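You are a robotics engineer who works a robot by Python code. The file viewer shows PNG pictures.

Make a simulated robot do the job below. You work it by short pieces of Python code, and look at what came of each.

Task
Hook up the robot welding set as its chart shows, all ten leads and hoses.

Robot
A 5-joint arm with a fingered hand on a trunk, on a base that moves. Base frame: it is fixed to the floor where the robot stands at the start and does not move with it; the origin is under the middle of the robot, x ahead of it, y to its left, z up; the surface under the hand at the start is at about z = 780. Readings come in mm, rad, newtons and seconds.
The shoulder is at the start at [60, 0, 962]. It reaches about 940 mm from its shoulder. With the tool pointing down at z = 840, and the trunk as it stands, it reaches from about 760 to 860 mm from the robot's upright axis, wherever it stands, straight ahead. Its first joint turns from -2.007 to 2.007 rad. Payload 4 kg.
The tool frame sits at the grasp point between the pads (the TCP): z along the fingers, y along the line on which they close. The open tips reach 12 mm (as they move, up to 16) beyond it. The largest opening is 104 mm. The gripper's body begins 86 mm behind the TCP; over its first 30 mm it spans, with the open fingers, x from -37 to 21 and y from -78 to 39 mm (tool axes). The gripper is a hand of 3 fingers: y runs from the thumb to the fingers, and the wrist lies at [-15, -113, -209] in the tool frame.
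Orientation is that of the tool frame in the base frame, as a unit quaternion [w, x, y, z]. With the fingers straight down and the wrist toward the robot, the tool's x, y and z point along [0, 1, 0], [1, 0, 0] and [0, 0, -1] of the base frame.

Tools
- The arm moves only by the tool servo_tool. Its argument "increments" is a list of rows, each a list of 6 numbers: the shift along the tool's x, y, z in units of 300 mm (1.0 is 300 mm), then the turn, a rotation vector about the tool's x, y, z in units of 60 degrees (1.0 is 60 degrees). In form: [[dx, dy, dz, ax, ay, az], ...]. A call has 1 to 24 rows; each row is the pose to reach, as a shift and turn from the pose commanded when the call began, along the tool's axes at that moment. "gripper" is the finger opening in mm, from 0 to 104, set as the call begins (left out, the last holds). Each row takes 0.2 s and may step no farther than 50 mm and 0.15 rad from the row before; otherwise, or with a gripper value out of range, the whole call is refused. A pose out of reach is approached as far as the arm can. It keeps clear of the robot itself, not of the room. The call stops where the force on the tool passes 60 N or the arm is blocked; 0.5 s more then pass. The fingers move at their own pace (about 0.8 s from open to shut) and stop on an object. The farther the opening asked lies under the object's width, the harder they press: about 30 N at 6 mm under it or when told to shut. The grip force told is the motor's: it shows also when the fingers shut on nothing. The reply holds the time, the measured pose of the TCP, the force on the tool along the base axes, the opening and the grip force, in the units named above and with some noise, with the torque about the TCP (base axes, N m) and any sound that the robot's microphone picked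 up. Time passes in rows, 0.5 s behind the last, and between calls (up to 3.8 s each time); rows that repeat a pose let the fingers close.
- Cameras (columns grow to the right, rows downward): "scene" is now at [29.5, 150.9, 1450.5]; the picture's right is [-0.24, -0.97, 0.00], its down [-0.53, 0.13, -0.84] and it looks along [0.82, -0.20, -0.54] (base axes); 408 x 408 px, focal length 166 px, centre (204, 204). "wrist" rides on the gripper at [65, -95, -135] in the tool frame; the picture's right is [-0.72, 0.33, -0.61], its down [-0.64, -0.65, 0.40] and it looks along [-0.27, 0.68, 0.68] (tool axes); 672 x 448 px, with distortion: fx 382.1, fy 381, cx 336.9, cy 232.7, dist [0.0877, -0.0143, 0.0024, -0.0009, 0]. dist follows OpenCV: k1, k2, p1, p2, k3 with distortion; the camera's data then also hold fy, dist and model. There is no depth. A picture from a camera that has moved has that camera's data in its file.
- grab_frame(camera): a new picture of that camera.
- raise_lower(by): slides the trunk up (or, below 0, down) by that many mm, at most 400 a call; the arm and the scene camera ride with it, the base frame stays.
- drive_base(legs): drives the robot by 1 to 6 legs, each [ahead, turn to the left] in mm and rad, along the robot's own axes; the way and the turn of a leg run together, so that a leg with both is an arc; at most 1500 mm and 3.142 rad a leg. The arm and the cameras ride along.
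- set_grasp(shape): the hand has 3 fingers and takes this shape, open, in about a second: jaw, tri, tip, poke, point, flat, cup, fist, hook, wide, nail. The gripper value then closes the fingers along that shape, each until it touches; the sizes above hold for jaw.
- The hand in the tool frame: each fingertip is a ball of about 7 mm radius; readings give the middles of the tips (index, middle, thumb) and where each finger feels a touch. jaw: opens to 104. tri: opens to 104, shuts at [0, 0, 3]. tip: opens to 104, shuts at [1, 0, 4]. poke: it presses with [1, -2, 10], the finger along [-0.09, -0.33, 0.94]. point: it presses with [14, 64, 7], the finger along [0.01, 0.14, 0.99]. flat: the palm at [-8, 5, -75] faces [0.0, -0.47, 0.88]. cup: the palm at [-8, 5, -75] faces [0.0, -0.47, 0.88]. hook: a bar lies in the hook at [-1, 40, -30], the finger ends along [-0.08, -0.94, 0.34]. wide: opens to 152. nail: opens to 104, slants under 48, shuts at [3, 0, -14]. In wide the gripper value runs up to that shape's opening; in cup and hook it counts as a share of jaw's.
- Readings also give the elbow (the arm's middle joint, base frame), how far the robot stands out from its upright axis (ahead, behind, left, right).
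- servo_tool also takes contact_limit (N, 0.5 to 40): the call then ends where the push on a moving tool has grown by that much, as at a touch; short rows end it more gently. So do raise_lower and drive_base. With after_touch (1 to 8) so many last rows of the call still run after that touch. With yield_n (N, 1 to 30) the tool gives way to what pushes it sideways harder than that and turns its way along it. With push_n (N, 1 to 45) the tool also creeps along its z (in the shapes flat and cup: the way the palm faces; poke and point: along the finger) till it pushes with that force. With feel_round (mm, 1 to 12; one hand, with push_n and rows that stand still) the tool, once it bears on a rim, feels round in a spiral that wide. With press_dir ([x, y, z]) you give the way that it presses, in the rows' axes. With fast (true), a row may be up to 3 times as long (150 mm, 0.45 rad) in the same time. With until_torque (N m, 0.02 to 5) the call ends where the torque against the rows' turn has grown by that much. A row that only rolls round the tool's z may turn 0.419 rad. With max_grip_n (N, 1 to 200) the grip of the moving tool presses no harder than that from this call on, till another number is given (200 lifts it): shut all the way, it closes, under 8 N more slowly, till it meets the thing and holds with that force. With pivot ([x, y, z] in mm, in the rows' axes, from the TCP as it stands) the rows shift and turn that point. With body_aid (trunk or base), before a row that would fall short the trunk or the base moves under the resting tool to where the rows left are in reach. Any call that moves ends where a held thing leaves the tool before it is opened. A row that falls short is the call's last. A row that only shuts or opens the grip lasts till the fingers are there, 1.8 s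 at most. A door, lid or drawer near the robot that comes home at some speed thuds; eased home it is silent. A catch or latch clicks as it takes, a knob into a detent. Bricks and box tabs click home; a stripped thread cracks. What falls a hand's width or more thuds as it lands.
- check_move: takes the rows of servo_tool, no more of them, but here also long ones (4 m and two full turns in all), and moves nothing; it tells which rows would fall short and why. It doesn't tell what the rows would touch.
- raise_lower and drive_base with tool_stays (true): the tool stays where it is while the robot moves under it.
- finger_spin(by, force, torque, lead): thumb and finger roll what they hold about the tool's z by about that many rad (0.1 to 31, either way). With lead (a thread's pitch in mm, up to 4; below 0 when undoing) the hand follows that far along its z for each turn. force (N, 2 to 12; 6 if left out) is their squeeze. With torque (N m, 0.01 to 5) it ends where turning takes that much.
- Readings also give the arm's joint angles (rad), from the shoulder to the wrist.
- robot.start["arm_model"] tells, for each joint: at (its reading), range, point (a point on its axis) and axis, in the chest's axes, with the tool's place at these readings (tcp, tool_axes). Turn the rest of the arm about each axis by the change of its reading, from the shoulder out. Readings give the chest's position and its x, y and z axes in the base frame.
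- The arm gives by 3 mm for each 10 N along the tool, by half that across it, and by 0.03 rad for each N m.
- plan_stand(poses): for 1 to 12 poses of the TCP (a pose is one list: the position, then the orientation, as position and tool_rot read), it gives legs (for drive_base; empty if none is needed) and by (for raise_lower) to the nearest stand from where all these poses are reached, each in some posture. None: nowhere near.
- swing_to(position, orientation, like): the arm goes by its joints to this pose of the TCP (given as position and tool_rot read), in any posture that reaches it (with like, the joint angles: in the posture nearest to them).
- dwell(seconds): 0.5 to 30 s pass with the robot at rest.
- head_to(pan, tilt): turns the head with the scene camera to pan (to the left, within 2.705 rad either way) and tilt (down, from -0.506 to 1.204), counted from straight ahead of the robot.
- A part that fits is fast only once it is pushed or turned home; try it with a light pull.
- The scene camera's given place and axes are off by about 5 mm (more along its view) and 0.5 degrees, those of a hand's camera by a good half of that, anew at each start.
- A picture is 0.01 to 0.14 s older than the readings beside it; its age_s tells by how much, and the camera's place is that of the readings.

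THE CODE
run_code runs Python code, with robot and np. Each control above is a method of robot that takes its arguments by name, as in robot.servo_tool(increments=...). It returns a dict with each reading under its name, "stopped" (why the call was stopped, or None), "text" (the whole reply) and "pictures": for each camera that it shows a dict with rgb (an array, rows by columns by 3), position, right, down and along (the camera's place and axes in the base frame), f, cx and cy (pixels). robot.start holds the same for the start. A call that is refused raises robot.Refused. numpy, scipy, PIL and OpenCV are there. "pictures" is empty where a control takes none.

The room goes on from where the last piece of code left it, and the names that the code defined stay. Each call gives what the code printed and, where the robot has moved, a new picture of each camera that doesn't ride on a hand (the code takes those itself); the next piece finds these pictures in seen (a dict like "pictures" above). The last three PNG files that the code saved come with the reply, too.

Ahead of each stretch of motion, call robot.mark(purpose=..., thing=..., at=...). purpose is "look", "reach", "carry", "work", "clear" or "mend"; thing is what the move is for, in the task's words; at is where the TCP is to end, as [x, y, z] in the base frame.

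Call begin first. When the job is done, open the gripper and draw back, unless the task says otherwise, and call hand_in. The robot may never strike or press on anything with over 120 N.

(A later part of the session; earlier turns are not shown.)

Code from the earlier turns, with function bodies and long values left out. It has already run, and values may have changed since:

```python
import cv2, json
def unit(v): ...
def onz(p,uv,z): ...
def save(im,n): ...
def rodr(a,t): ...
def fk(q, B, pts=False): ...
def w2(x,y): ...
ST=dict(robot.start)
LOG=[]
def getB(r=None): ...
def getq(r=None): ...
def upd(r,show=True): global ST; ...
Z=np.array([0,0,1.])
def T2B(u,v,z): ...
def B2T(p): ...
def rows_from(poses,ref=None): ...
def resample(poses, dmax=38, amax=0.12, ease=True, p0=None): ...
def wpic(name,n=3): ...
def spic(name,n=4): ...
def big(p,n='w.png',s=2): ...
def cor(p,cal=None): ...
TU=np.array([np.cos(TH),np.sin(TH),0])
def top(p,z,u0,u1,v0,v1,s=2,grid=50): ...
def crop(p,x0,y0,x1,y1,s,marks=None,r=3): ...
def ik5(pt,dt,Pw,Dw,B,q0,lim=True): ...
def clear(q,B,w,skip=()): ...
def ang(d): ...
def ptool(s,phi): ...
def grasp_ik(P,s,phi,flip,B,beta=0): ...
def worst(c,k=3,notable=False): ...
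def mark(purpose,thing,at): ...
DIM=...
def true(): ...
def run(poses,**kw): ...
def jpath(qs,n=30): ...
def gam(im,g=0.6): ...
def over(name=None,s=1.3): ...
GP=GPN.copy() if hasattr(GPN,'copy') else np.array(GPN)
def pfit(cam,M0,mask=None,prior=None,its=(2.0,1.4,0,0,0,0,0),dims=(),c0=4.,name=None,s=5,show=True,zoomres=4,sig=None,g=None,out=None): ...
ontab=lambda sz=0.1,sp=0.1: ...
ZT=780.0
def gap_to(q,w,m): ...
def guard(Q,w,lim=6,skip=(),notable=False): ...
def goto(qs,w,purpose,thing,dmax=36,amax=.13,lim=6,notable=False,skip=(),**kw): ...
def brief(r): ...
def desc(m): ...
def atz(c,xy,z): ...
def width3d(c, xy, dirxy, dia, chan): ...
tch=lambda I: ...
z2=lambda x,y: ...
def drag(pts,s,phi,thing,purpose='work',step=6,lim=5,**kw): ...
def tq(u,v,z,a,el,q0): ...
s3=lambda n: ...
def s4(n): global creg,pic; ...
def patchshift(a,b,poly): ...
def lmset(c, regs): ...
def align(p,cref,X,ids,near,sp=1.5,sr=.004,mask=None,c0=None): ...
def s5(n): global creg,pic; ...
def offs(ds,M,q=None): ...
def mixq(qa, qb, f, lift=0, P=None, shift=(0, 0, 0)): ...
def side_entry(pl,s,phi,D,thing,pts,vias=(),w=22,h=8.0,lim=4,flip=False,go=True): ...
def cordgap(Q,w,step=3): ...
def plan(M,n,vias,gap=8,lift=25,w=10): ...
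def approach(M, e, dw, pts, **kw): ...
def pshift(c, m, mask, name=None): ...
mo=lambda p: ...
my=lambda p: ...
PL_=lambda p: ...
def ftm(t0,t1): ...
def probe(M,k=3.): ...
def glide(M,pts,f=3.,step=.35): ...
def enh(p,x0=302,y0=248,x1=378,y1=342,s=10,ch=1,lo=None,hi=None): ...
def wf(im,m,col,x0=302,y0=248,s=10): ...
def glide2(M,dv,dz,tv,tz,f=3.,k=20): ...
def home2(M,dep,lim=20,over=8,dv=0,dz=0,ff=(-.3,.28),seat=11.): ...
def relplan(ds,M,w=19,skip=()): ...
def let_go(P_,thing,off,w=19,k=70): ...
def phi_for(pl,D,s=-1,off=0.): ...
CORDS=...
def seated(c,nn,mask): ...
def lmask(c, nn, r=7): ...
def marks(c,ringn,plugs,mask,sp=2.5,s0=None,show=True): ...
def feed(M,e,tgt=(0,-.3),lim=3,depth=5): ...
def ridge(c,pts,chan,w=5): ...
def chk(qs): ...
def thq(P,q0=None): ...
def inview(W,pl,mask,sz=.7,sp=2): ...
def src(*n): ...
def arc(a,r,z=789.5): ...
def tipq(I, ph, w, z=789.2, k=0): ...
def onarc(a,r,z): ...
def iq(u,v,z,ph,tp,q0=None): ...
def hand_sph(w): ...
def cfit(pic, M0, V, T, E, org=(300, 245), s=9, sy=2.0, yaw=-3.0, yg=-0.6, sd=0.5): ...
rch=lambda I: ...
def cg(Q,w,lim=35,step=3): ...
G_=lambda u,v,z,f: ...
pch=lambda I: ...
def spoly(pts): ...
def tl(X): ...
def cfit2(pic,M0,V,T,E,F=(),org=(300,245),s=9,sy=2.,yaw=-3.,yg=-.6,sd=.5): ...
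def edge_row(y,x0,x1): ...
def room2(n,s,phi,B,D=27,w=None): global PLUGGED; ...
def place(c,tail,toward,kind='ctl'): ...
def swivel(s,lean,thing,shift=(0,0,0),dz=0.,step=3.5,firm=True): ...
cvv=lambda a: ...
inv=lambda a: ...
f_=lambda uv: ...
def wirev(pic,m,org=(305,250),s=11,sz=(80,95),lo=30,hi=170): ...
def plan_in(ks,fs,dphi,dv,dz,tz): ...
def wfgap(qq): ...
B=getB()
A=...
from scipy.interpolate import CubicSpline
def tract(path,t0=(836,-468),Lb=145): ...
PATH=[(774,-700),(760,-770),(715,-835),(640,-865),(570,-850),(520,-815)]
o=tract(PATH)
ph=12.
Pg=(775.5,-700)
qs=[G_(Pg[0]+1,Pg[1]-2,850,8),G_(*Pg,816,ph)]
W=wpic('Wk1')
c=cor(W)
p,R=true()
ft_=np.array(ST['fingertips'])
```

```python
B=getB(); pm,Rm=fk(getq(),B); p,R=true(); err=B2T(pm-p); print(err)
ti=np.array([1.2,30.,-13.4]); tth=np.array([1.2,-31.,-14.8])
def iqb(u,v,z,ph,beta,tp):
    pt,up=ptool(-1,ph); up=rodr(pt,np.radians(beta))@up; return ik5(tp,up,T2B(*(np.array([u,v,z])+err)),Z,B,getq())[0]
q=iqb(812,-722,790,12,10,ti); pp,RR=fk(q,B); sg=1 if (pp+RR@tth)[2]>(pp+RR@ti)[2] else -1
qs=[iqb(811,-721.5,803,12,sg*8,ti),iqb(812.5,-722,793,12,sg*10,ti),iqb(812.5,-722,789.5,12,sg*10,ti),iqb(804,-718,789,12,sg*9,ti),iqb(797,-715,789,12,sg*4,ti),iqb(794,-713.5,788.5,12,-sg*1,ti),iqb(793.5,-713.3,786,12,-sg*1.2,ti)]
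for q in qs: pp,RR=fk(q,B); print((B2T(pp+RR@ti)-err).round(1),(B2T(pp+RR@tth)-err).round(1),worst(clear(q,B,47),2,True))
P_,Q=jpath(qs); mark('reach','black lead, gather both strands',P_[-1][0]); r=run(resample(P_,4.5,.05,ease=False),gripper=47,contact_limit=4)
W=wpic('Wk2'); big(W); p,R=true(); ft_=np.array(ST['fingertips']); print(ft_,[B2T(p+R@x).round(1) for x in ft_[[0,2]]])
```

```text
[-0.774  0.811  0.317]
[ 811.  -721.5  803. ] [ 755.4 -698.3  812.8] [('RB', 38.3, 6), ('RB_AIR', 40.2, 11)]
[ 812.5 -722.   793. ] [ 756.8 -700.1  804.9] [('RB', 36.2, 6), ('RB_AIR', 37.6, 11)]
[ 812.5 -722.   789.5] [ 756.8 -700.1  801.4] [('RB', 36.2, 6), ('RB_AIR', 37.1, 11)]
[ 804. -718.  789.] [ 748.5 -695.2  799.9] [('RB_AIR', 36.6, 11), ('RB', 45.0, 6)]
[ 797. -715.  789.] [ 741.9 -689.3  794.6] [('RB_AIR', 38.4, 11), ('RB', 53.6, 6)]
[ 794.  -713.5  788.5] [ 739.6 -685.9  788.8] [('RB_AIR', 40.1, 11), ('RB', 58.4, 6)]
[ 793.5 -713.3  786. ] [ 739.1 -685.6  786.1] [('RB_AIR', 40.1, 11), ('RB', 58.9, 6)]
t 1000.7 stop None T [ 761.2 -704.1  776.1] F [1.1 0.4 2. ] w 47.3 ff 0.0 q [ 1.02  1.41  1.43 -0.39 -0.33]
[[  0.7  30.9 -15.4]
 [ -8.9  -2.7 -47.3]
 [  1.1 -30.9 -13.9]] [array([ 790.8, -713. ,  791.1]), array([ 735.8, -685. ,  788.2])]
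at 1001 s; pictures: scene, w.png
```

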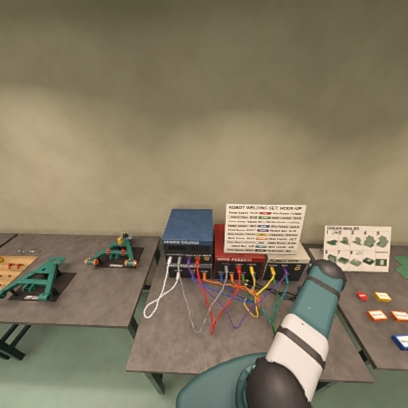

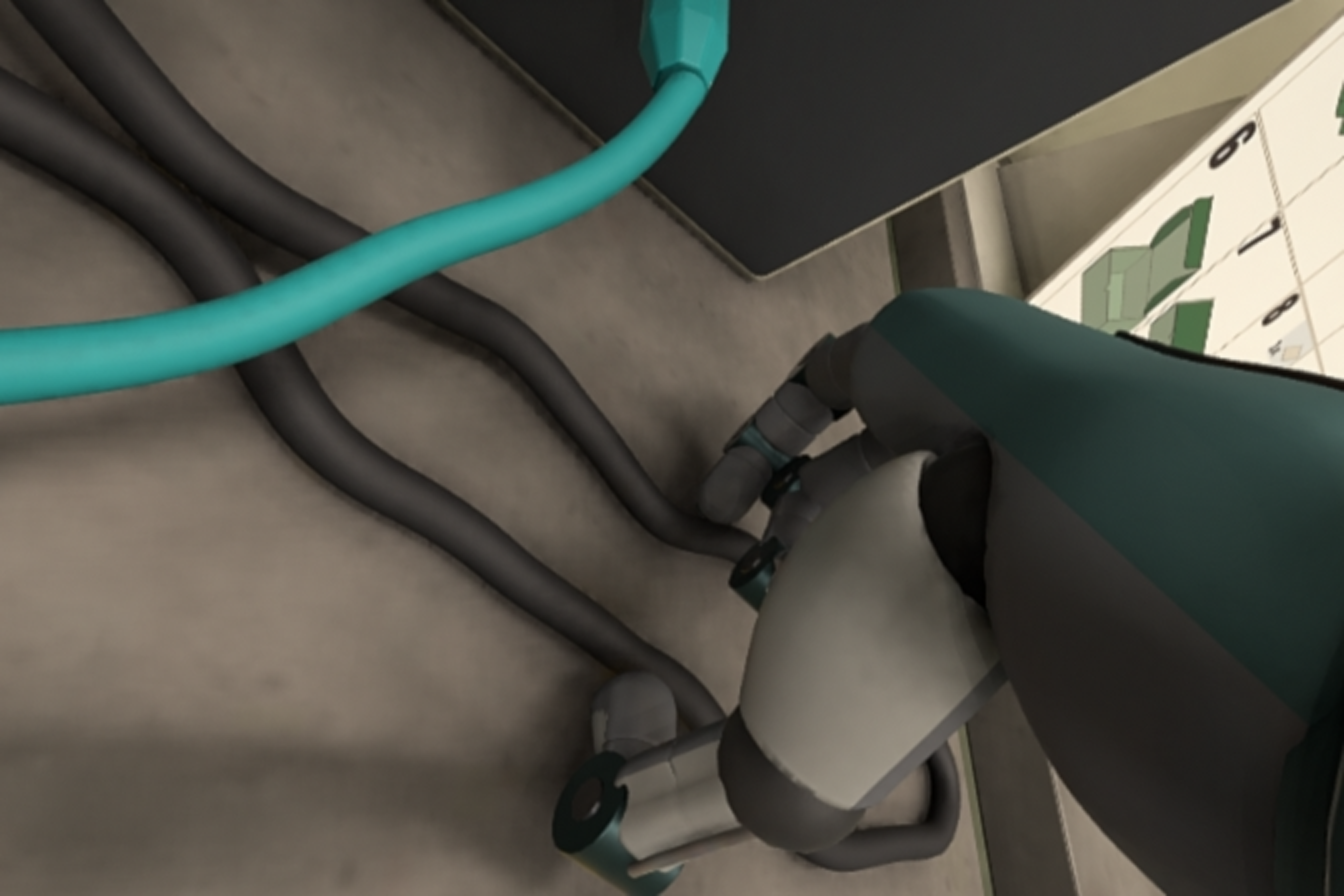

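```python
pm,Rm=fk(getq(),B); pt,up=ptool(-1,12); G0=pm+Rm@GP
out=[fk(ik5(GP,rodr(pt,np.radians(sg*b_))@up,G0-Z*dz,Z,B,getq())[0],B) for b_,dz in ((.3,.8),(1.2,1.6),(1.2,2.2))]
r=upd(robot.servo_tool(increments=rows_from(out,(pm,Rm)),contact_limit=3.5),False); brief(r); Rm=fk(getq(),B)[1]
r=upd(robot.servo_tool(increments=[[0]*6]*5,gripper=0,max_grip_n=14,push_n=4,press_dir=[float(x) for x in Rm.T@(-Z)]),False); brief(r); print(ST['fingertips'])
W=wpic('Wk3'); big(W)
```

```text
t 1002.0 stop stopped in row 3: the force on the tool changed by as much a T [ 763.  -703.5  775.3] F [-0.2  0.7  4.5] w 47.9 ff 0.1 q [ 1.02  1.4   1.41 -0.33 -0.35]
    touch: [[4.5, 27.2, -4.9], -, -]
t 1003.5 stop None T [ 763.3 -703.2  774.9] F [0.8 0.3 4.1] w 20.0 ff 0.0 q [ 1.02  1.41  1.41 -0.33 -0.35]
    touch: [[5.9, 10.8, -7.7], -, -]
[[3.1, 15.5, -13.9], [-8.9, -2.7, -47.3], [1.9, -19.1, -15.0]]
at 1004 s; pictures: scene, w.png
```

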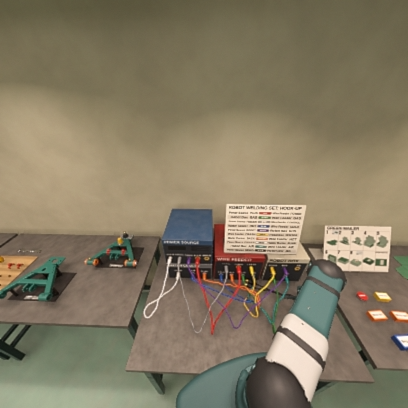

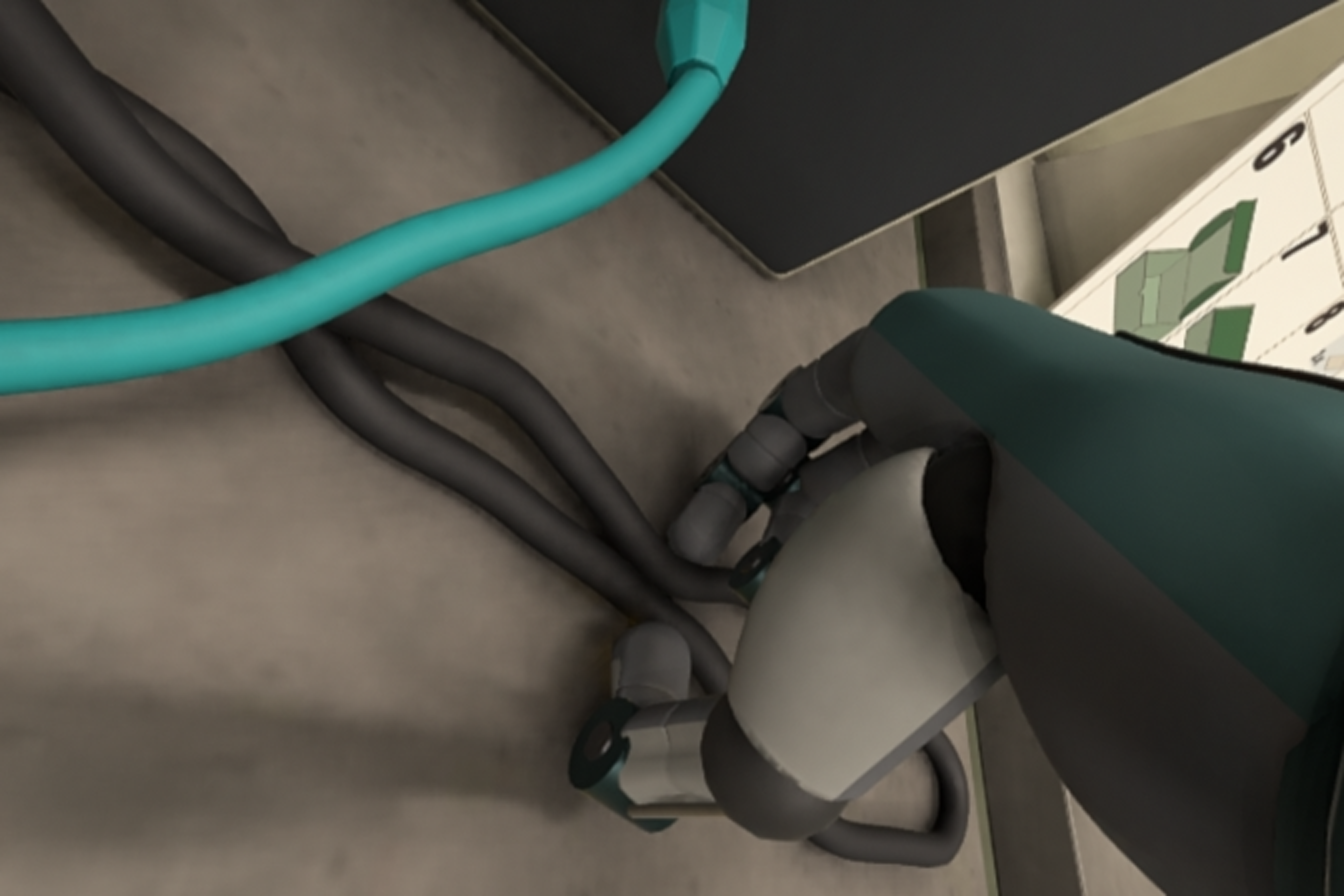

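```python
r=upd(robot.servo_tool(increments=[[0]*6]*3,gripper=0,max_grip_n=14),False); brief(r); print(ST['fingertips'])
W=wpic('Wk4'); save(gam(crop(W,260,220,420,390,5),.6),'b.png')
```

```text
t 1004.6 stop None T [ 762.6 -702.9  776.2] F [-1.1  0.2  4.8] w 10.1 ff 13.9 q [ 1.02  1.4   1.41 -0.33 -0.35]
    touch: [[5.7, 10.0, -6.2], -, -]
[[3.0, 10.2, -13.3], [-8.5, -3.6, -51.4], [5.1, -17.4, -15.1]]
at 1005 s; pictures: scene, b.png
```

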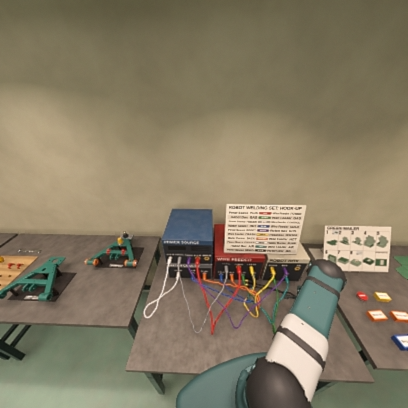

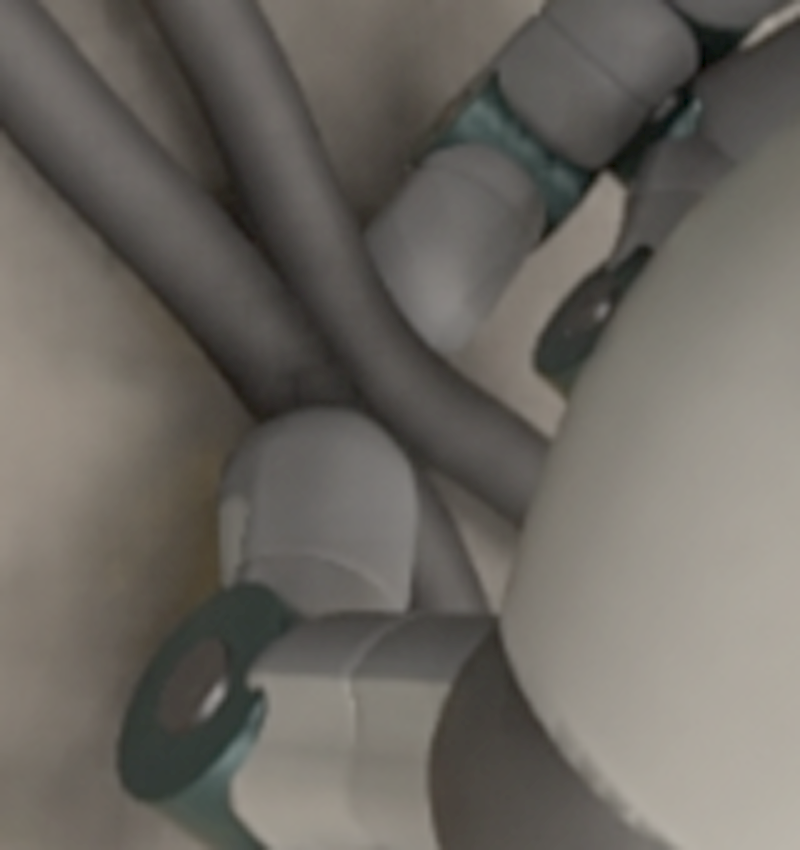

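```python
pm,Rm=fk(getq(),B); G0=B2T(pm+Rm@GP); print(G0)
qs=[G_(G0[0]-.5,G0[1]-4,G0[2]+5,12),G_(G0[0]-1,G0[1]-30,G0[2]+11,12),G_(G0[0]-9,G0[1]-76,G0[2]+18,13)]; P_,Q=jpath(qs)
mark('work','black lead, draw it out from under the hoses',P_[-1][0]); r=run(resample(P_,7,.06),contact_limit=8); print(ST['fingertips'])
W=wpic('Wk5'); big(W); S=over('Sx27',1.6)
```

```text
[ 764.824 -697.646  788.814]
t 1008.5 stop None T [ 751.7 -779.2  790.6] F [ 0.1 -0.3 -1.1] w 5.9 ff 14.3 q [ 1.11  1.43  1.26 -0.22 -0.37]
[[2.7, 9.4, -12.5], [-9.2, -1.8, -58.2], [4.2, -16.2, -13.1]]
at 1008 s; pictures: scene, w.png, o2.png
```

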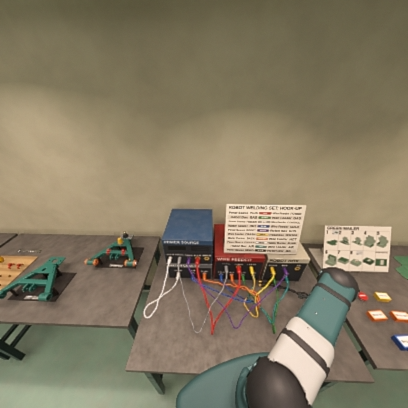

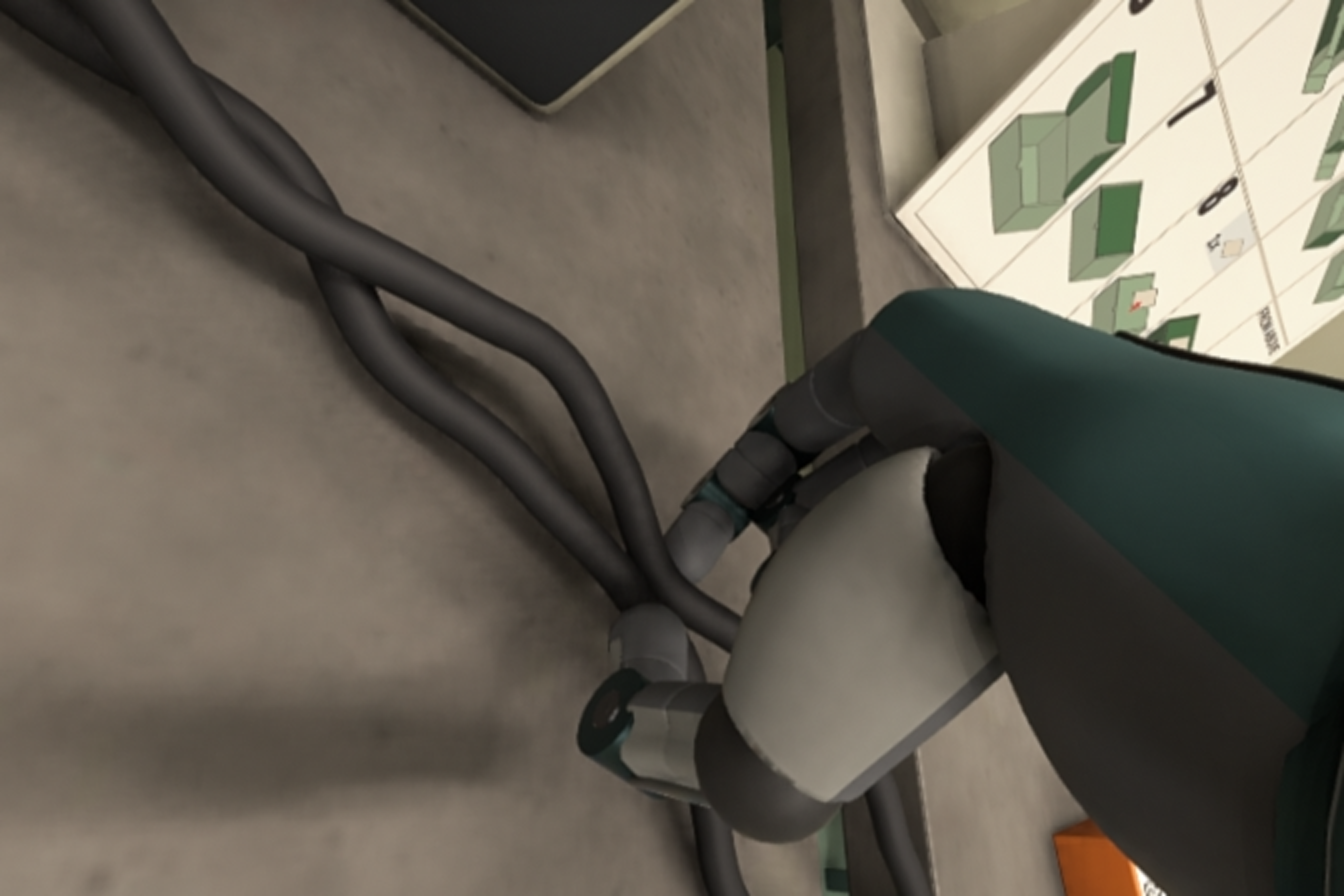

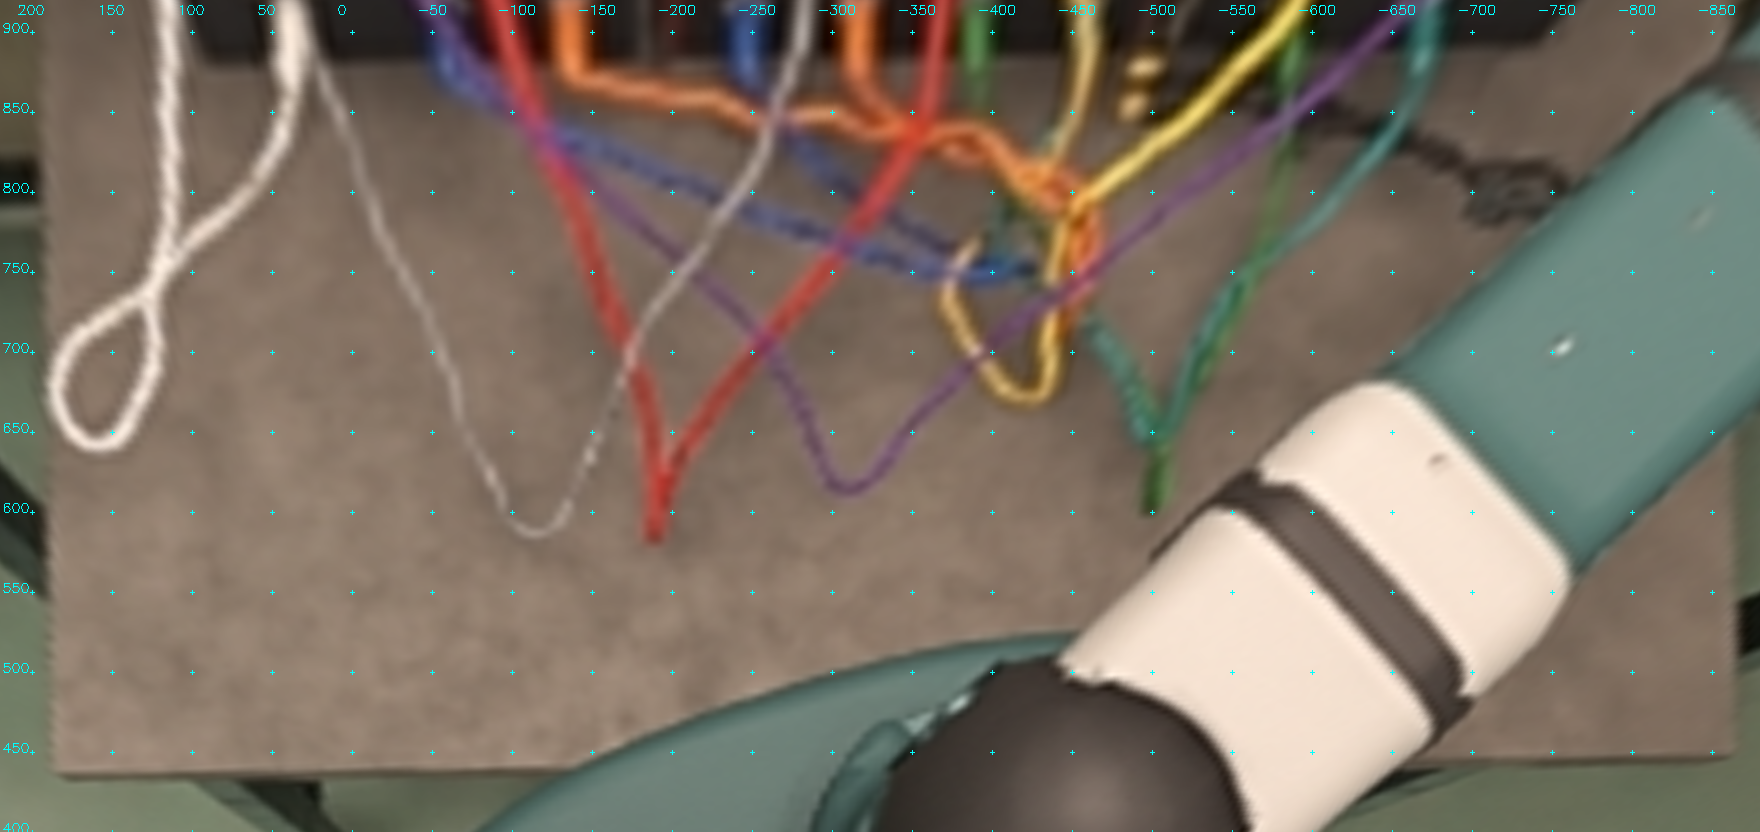

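```python
qs=[G_(742,-802,820,13),G_(712,-834,829,14),G_(645,-859,832,14),G_(572,-848,826,9),G_(530,-823,808,4),G_(520,-815,794,3)]; P_,Q=jpath(qs); guard(Q,8,3); print(Q.min(0).round(2),Q.max(0).round(2))
mark('work','black lead, draw it out from under the hoses',P_[-1][0]); r=run(resample(P_,17,.06)); print(ST['fingertips'])
W=wpic('Wk6'); big(W); S=spic('Sx28',4); save(top(S,788,330,920,-1100,-380,2),'o2.png')
```

```text
path [('table', 5.6, (0, 180)), ('RB', 84.0, (11, 0)), ('RB_BUS', 105.0, (54, 0))]
[ 1.11  1.31  1.22 -0.46 -0.39] [ 1.5   1.43  1.61 -0.16 -0.09]
t 1013.0 stop None T [ 517.4 -814.3  780.9] F [-0.5  1.8  1.8] w 3.5 ff 6.7 q [ 1.5   1.33  1.62 -0.46 -0.08]
[[3.6, 4.3, -14.3], [-8.5, -1.6, -58.9], [3.5, -14.5, -13.1]]
at 1013 s; pictures: scene, w.png, o2.png
```

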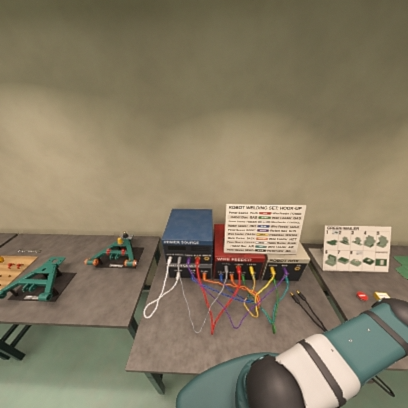

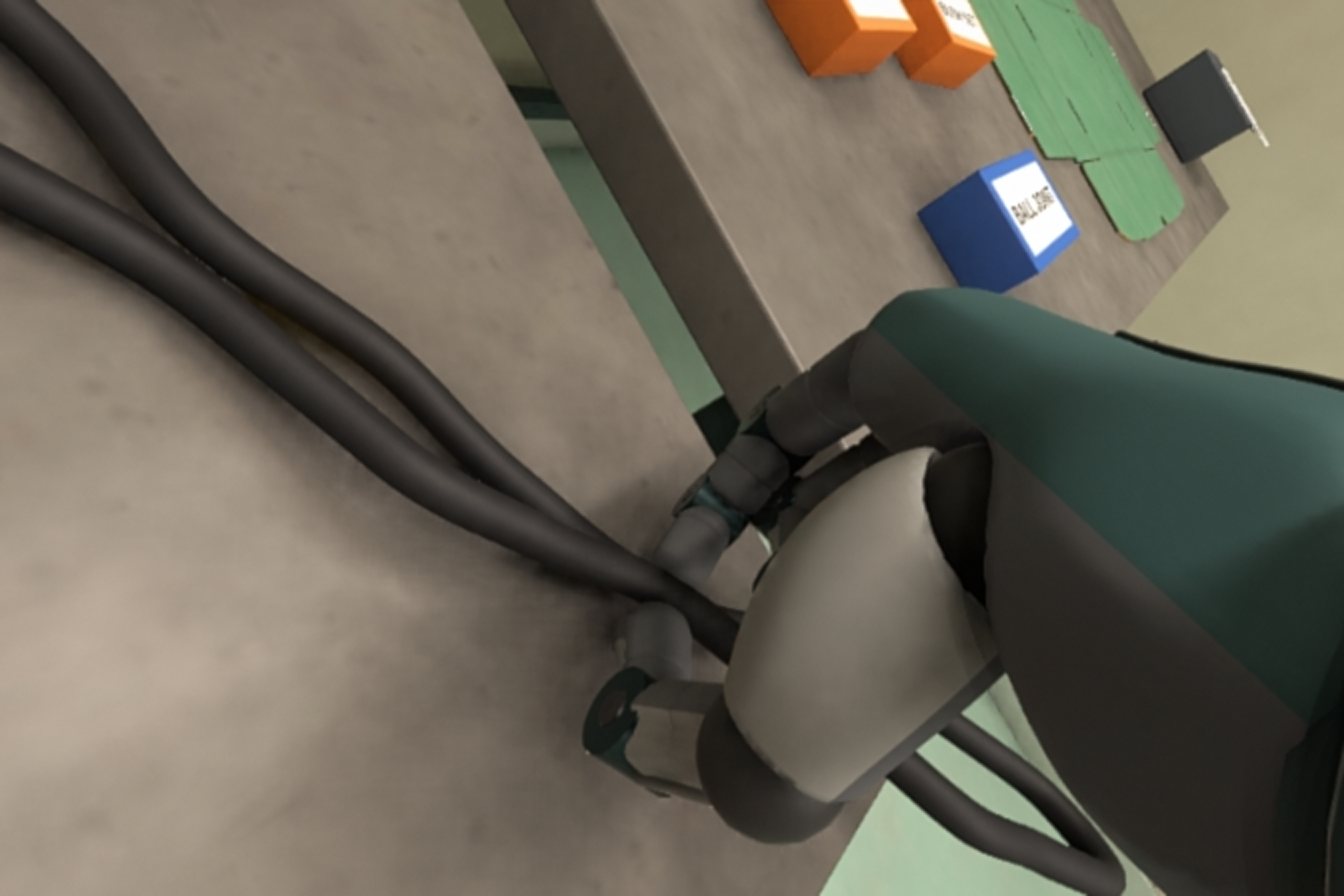

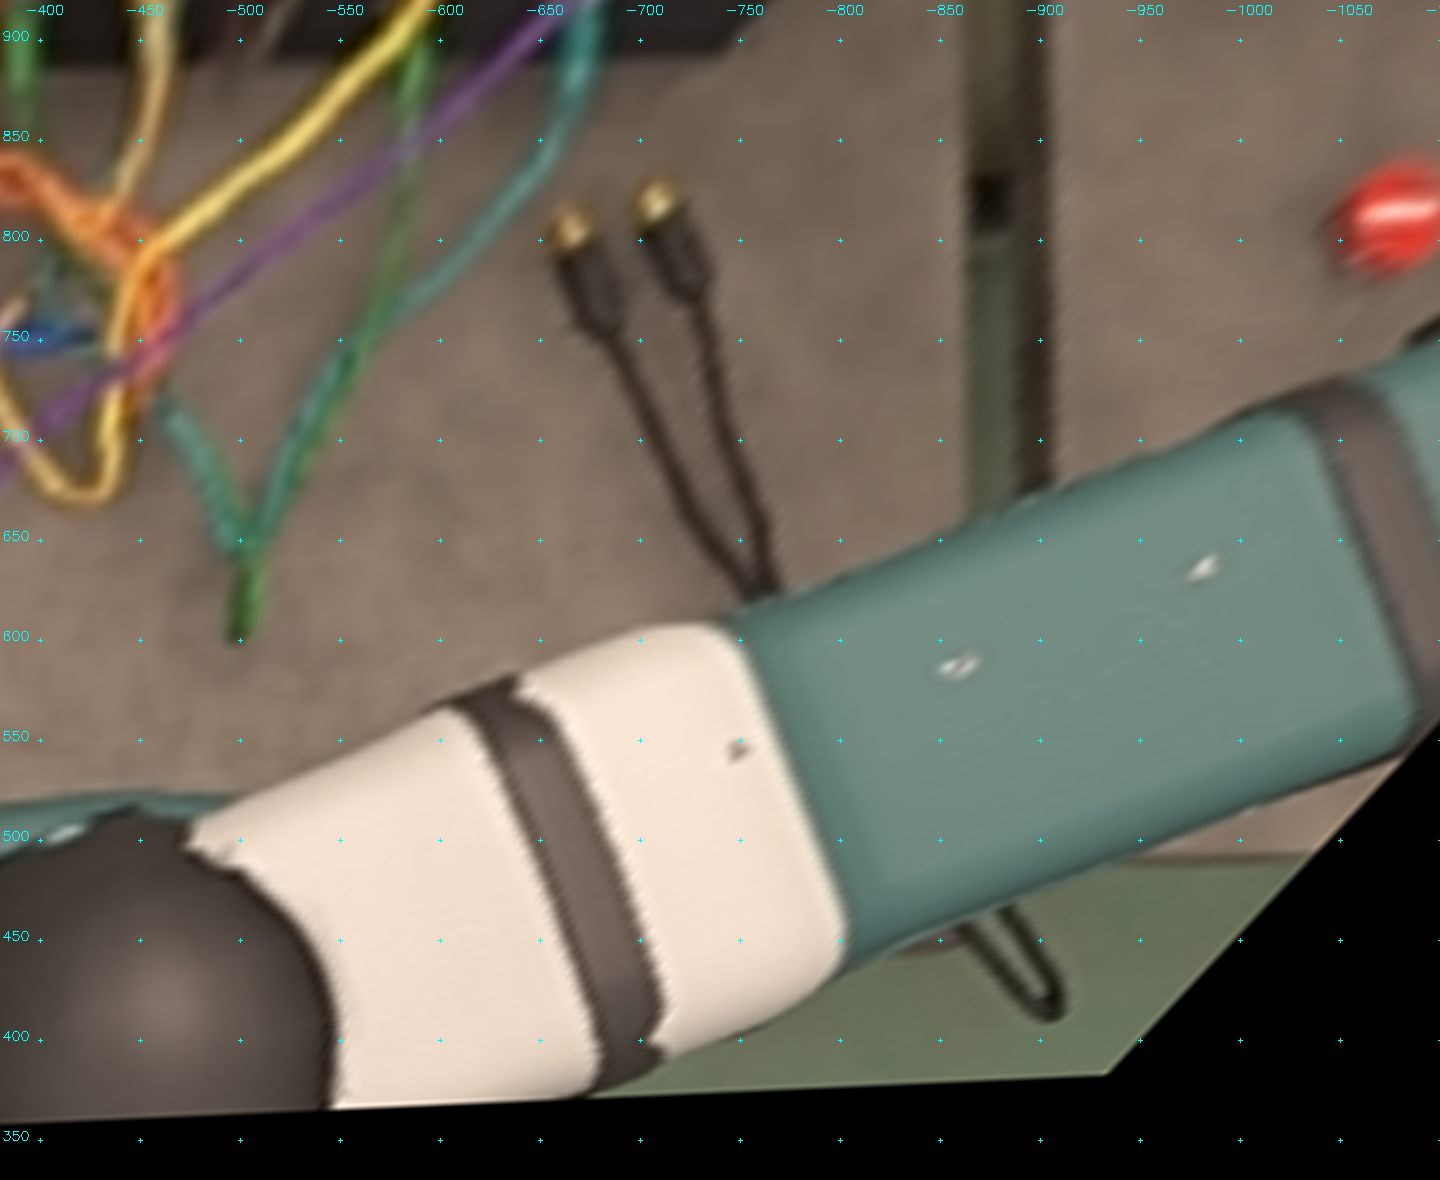

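```python
B=getB(); q0=getq(); G0=B2T(fk(q0,B)[0]+fk(q0,B)[1]@GP); qh=grasp_ik(T2B(778,-724,862),1,15,False,B)[0]
qs=[G_(G0[0],G0[1],G0[2]+1,3),G_(G0[0]+2,G0[1]+1,G0[2]+16,3)]; mark('clear','black lead',fk(qs[-1],B)[0]); p,R=true()
r=run([(p,R),(p+Z*1,R),(p+Z*6,R),(p+Z*20+TU*3,R)],gripper=29,max_grip_n=200)
q0=getq(); qs=[mixq(q0,qh,.15,P=(555,-805,848)),mixq(q0,qh,.7,P=(705,-755,872)),qh]; print(cg(jpath(qs)[1],29,40))
r=goto(qs,29,'reach','black lead plug',dmax=36)
W=wpic('Wk7',6); big(W); S=spic('Sx29',3); save(top(S,788,330,920,-1100,-380,2),'o2.png')
```

```text
t 1015.6 stop None T [ 522.5 -814.4  800.9] F [-0.5 -0.4  1.1] w 30.4 ff 0.1 q [ 1.49  1.28  1.66 -0.45 -0.08]
{}
path [('table', 26.3, (0, 0)), ('RB', 77.7, (6, 90)), ('RB_AIR', 81.1, (24, 90))]
t 1018.1 stop None T [ 781.9 -726.8  843.6] F [-0.1  0.2 -0.9] w 30.4 ff 0.1 q [ 1.06  1.27  1.48 -0.3   0.42]
at 1018 s; pictures: scene, w.png, o2.png
```

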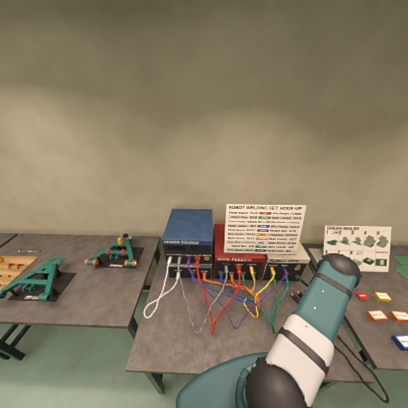

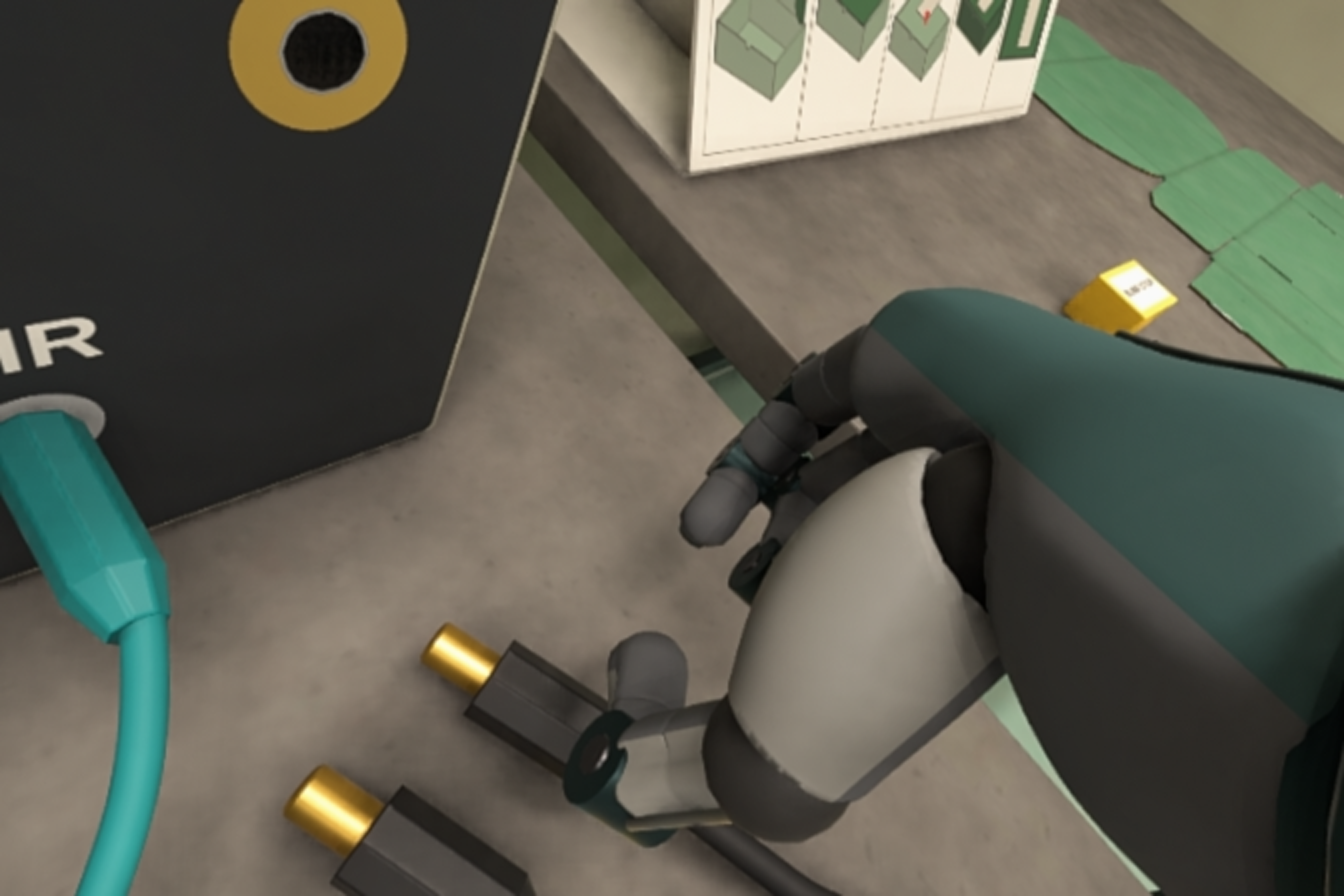

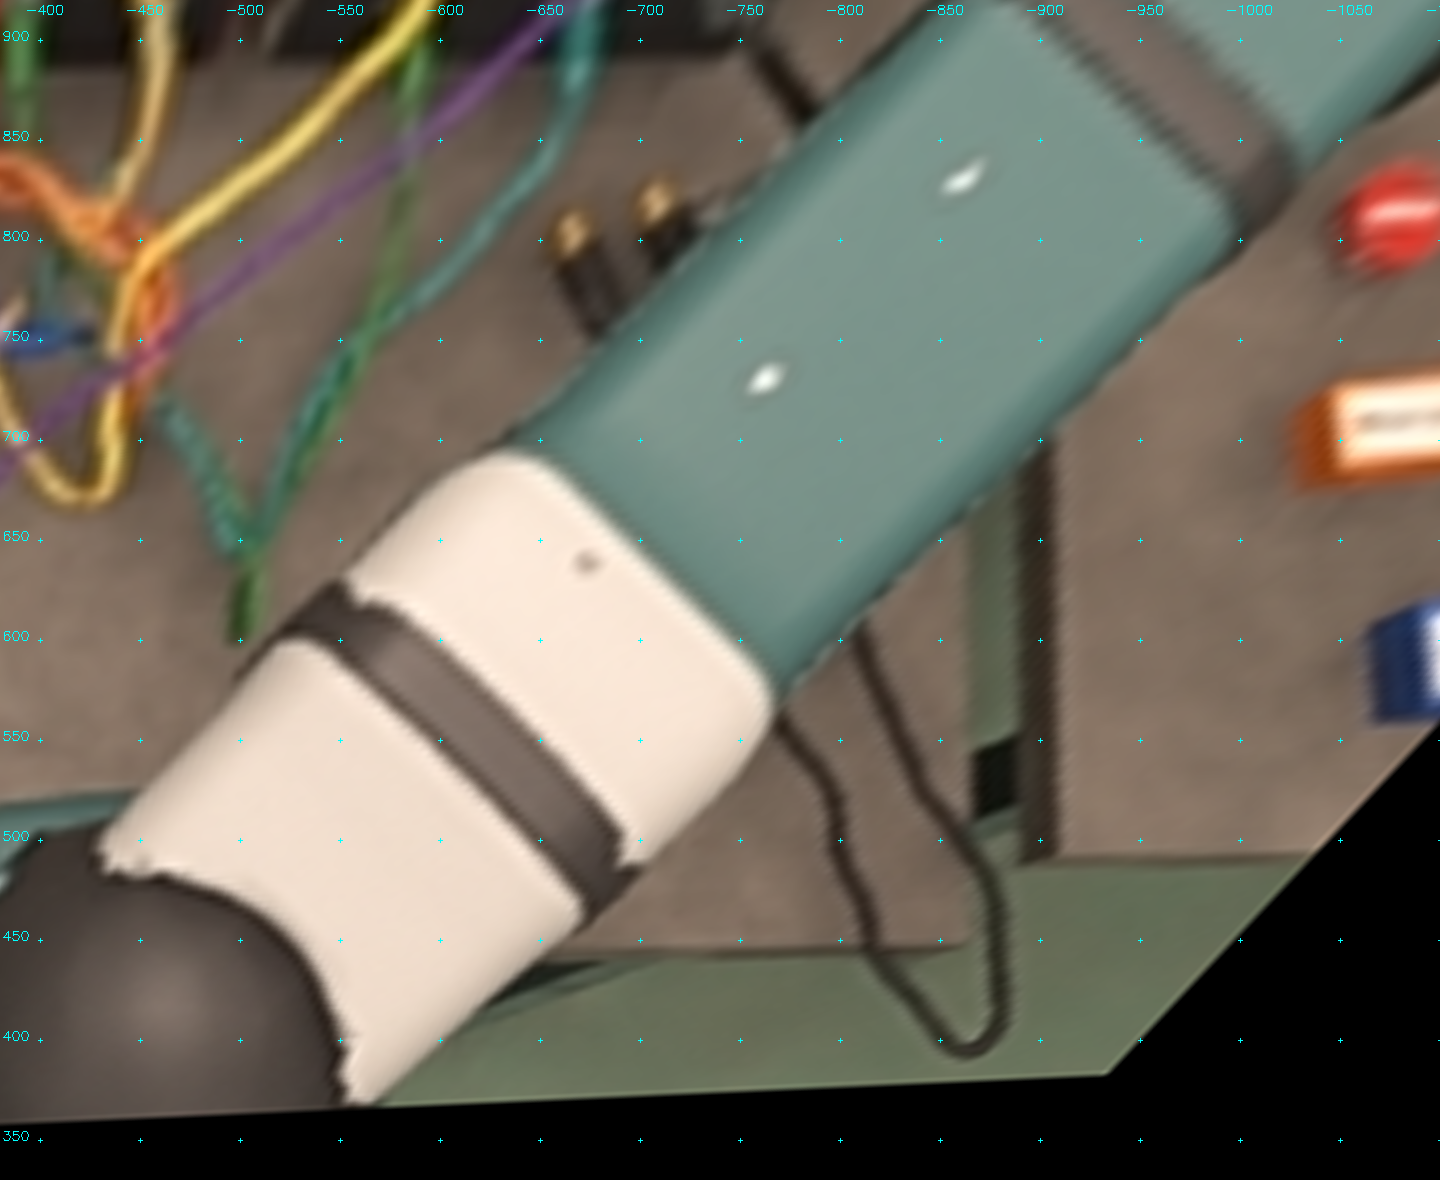

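```python
c=cor(W); FITKW={}
def place2(c,tip,toward,kind='pow'):
    D=DIM[kind]; zt=ZT+D['W']/2; a=onz(c,[w2(*tip)],zt)[0]; b=onz(c,[w2(*toward)],zt)[0]; d=unit(a-b); return (a-d*D['Lp'],d,Z,D)
def fit_tab(c,m0,mk,name='a.png'):
    best=None
    for ro in (0,11,22,33):
        m,cost=pfit(c,(m0[0],m0[1],rodr(m0[1],np.radians(ro))@Z,m0[3]),mk,prior=ontab(.5,1.5),its=(2.5,2,1.4,1,0,0,0),show=False,**FITKW)
        if best is None or cost<best[0]: best=(cost,m)
    m,cost=pfit(c,best[1],mk,prior=ontab(.5,1.5),its=(0,0),show=False,name=name,s=3,**FITKW); print(round(cost,2),desc(m),'roll',(np.degrees(np.arccos(m[2][2]))%45).round()); return m
mk=np.ones((448,672),np.uint8); cv2.fillPoly(mk,[(np.array([(556,790),(570,745),(603,708),(600,640),(700,620),(900,620),(900,896),(640,860),(580,825)])/2).astype(np.int32)],0); mk[444:]=0
bB=fit_tab(c,place2(c,(433,641),(575,742)),mk); bA=fit_tab(c,place2(c,(303,790),(440,885)),mk,'b.png')
lat=unit(np.cross(Z,bB[1])); print('A from B axis',[round((bA[0]-bA[1]*s_-bB[0])@lat,1) for s_ in (0,20,36)],round((bA[0]-bB[0])@bB[1],1),phi_for(bB,29,1),[atz(c,xy,785) for xy in [(715,835),(800,890)]])
def lg2(pl,s,phi,D,beta,dz=0,lat=0):
    P=pl[0]-pl[1]*D+Z*dz+lat*unit(np.cross(Z,pl[1])); q,e,an=grasp_ik(P,s,phi,False,getB(),beta); return q,(an-ang(pl[1])+180)%360-180
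for f in (10,15,20):
  for b_ in (-12,0,12):
    q,off=lg2(bB,1,f,29,b_,2); pp,RR=fk(q,B); print(f,b_,round(off),'ytilt',np.degrees(RR[2,1]).round(),'own',gap_to(q,27,bB),'A',gap_to(q,27,bA),worst(clear(q,B,27),2),cg(q[None],27,25))
```

```text
0.53 mid [ 781.4 -714.5  790.6] ang 22.7 pitch -0.8 tip [ 816. -700.  790.] tail [ 757. -725.  791.] roll 2.0
0.6 mid [ 766.2 -671.5  790.5] ang 20.5 pitch -1.0 tip [ 801. -658.  790.] tail [ 742. -681.  791.] roll 42.0
A from B axis [np.float64(44.8), np.float64(45.6), np.float64(46.2)] 2.6 18.335466877610756 [(np.float64(729.0), np.float64(-737.0), np.float64(785.0)), (np.float64(703.0), np.float64(-749.0), np.float64(785.0))]
10 -12 5 ytilt -12.0 own (0.4, 14) A (1.5, 27) [('table', 0.4, 0), ('RB_BUS', 48.5, 54)] {}
10 0 10 ytilt 0.0 own (0.5, 14) A (-5.7, 27) [('table', 4.8, 0), ('RB_BUS', 64.6, 54)] {}
10 12 13 ytilt 12.0 own (0.3, 14) A (-10.1, 27) [('table', 1.0, 24), ('RB', 76.7, 6)] {}
15 -12 -3 ytilt -12.0 own (-0.5, 14) A (0.9, 27) [('table', 0.4, 0), ('RB_BUS', 51.5, 54)] {}
15 0 4 ytilt -0.0 own (-0.2, 14) A (-7.2, 27) [('table', 4.8, 0), ('RB_BUS', 63.8, 54)] {}
15 12 8 ytilt 12.0 own (-0.3, 14) A (-12.4, 27) [('table', 1.0, 24), ('RB', 81.3, 2)] {}
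20 -12 -10 ytilt -12.0 own (-1.3, 14) A (0.5, 27) [('table', 0.4, 0), ('RB_BUS', 56.5, 54)] {}
20 0 -2 ytilt 0.0 own (-0.9, 14) A (-7.8, 27) [('table', 4.8, 0), ('RB_BUS', 65.3, 54)] {}
20 12 3 ytilt 12.0 own (-0.9, 14) A (-14.0, 27) [('table', 1.0, 24), ('RB', 84.7, 2)] {}
at 1018 s; pictures: a.png, b.png
```

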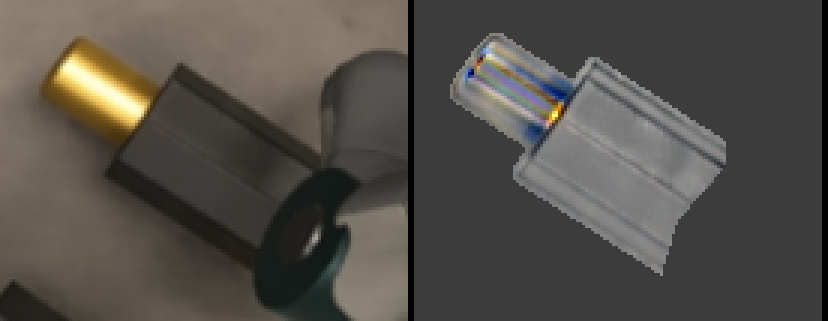

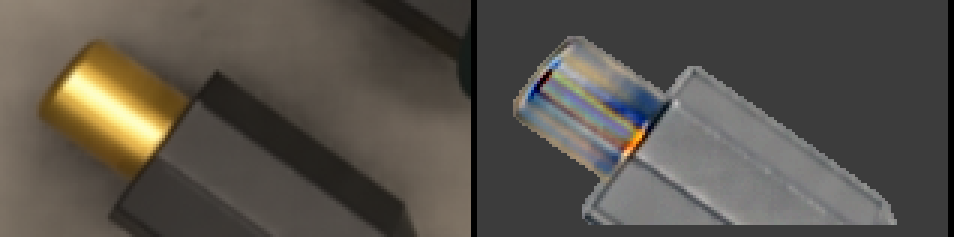

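```python
pm,Rm=fk(getq(),B); p,R=true(); errB=pm-p; tt=np.array([.3,-47.2,3.]); ph=15.
def tq1(D,l,z): P=bB[0]-bB[1]*D+lat*l; P[2]=z; return ik5(tt,ptool(1,ph)[1],P+errB,Z,B,getq())[0]
qs=[tq1(19,25,826),tq1(17,22,810)]; P_,Q=jpath(qs); guard(Q,78); mark('reach','black lead plugs, to part them',P_[-1][0]); r=run(resample(P_,14,.08),gripper=78); p,R=true(); X=p+R@tt-bB[0]; print(-X@bB[1],X@lat,X[2]+bB[0][2])
qs=[tq1(17,22,798),tq1(17,23.5,792.5),tq1(17,32,791.5),tq1(18,49,792)]; P_,Q=jpath(qs); print(cg(Q,78,30)); mark('work','left black plug, nudge it aside',P_[-1][0]); r=run(resample(P_,5,.08),contact_limit=4); p,R=true(); X=p+R@tt-bB[0]; print(-X@bB[1],X@lat,X[2]+bB[0][2])
W=wpic('Wk8',6); big(W)
```

```text
path [('table', 38.4, (0, 60)), ('RB_BUS', 60.0, (54, 60)), ('RB', 65.0, (8, 60))]
t 1019.3 stop None T [ 797.6 -733.5  813.6] F [ 0.3 -0.5  0. ] w 79.9 ff 0.1 q [ 1.05  1.37  1.35 -0.26  0.42]
14.750444552757031 24.800593019176947 811.0254229288037
{}
t 1021.8 stop None T [ 783.3 -709.4  796. ] F [-0.4 -0.8  1.1] w 79.9 ff 0.1 q [ 1.04  1.39  1.42 -0.36  0.42]
18.421613798001633 50.63300007709777 793.5899311113106
at 1022 s; pictures: scene, w.png
```

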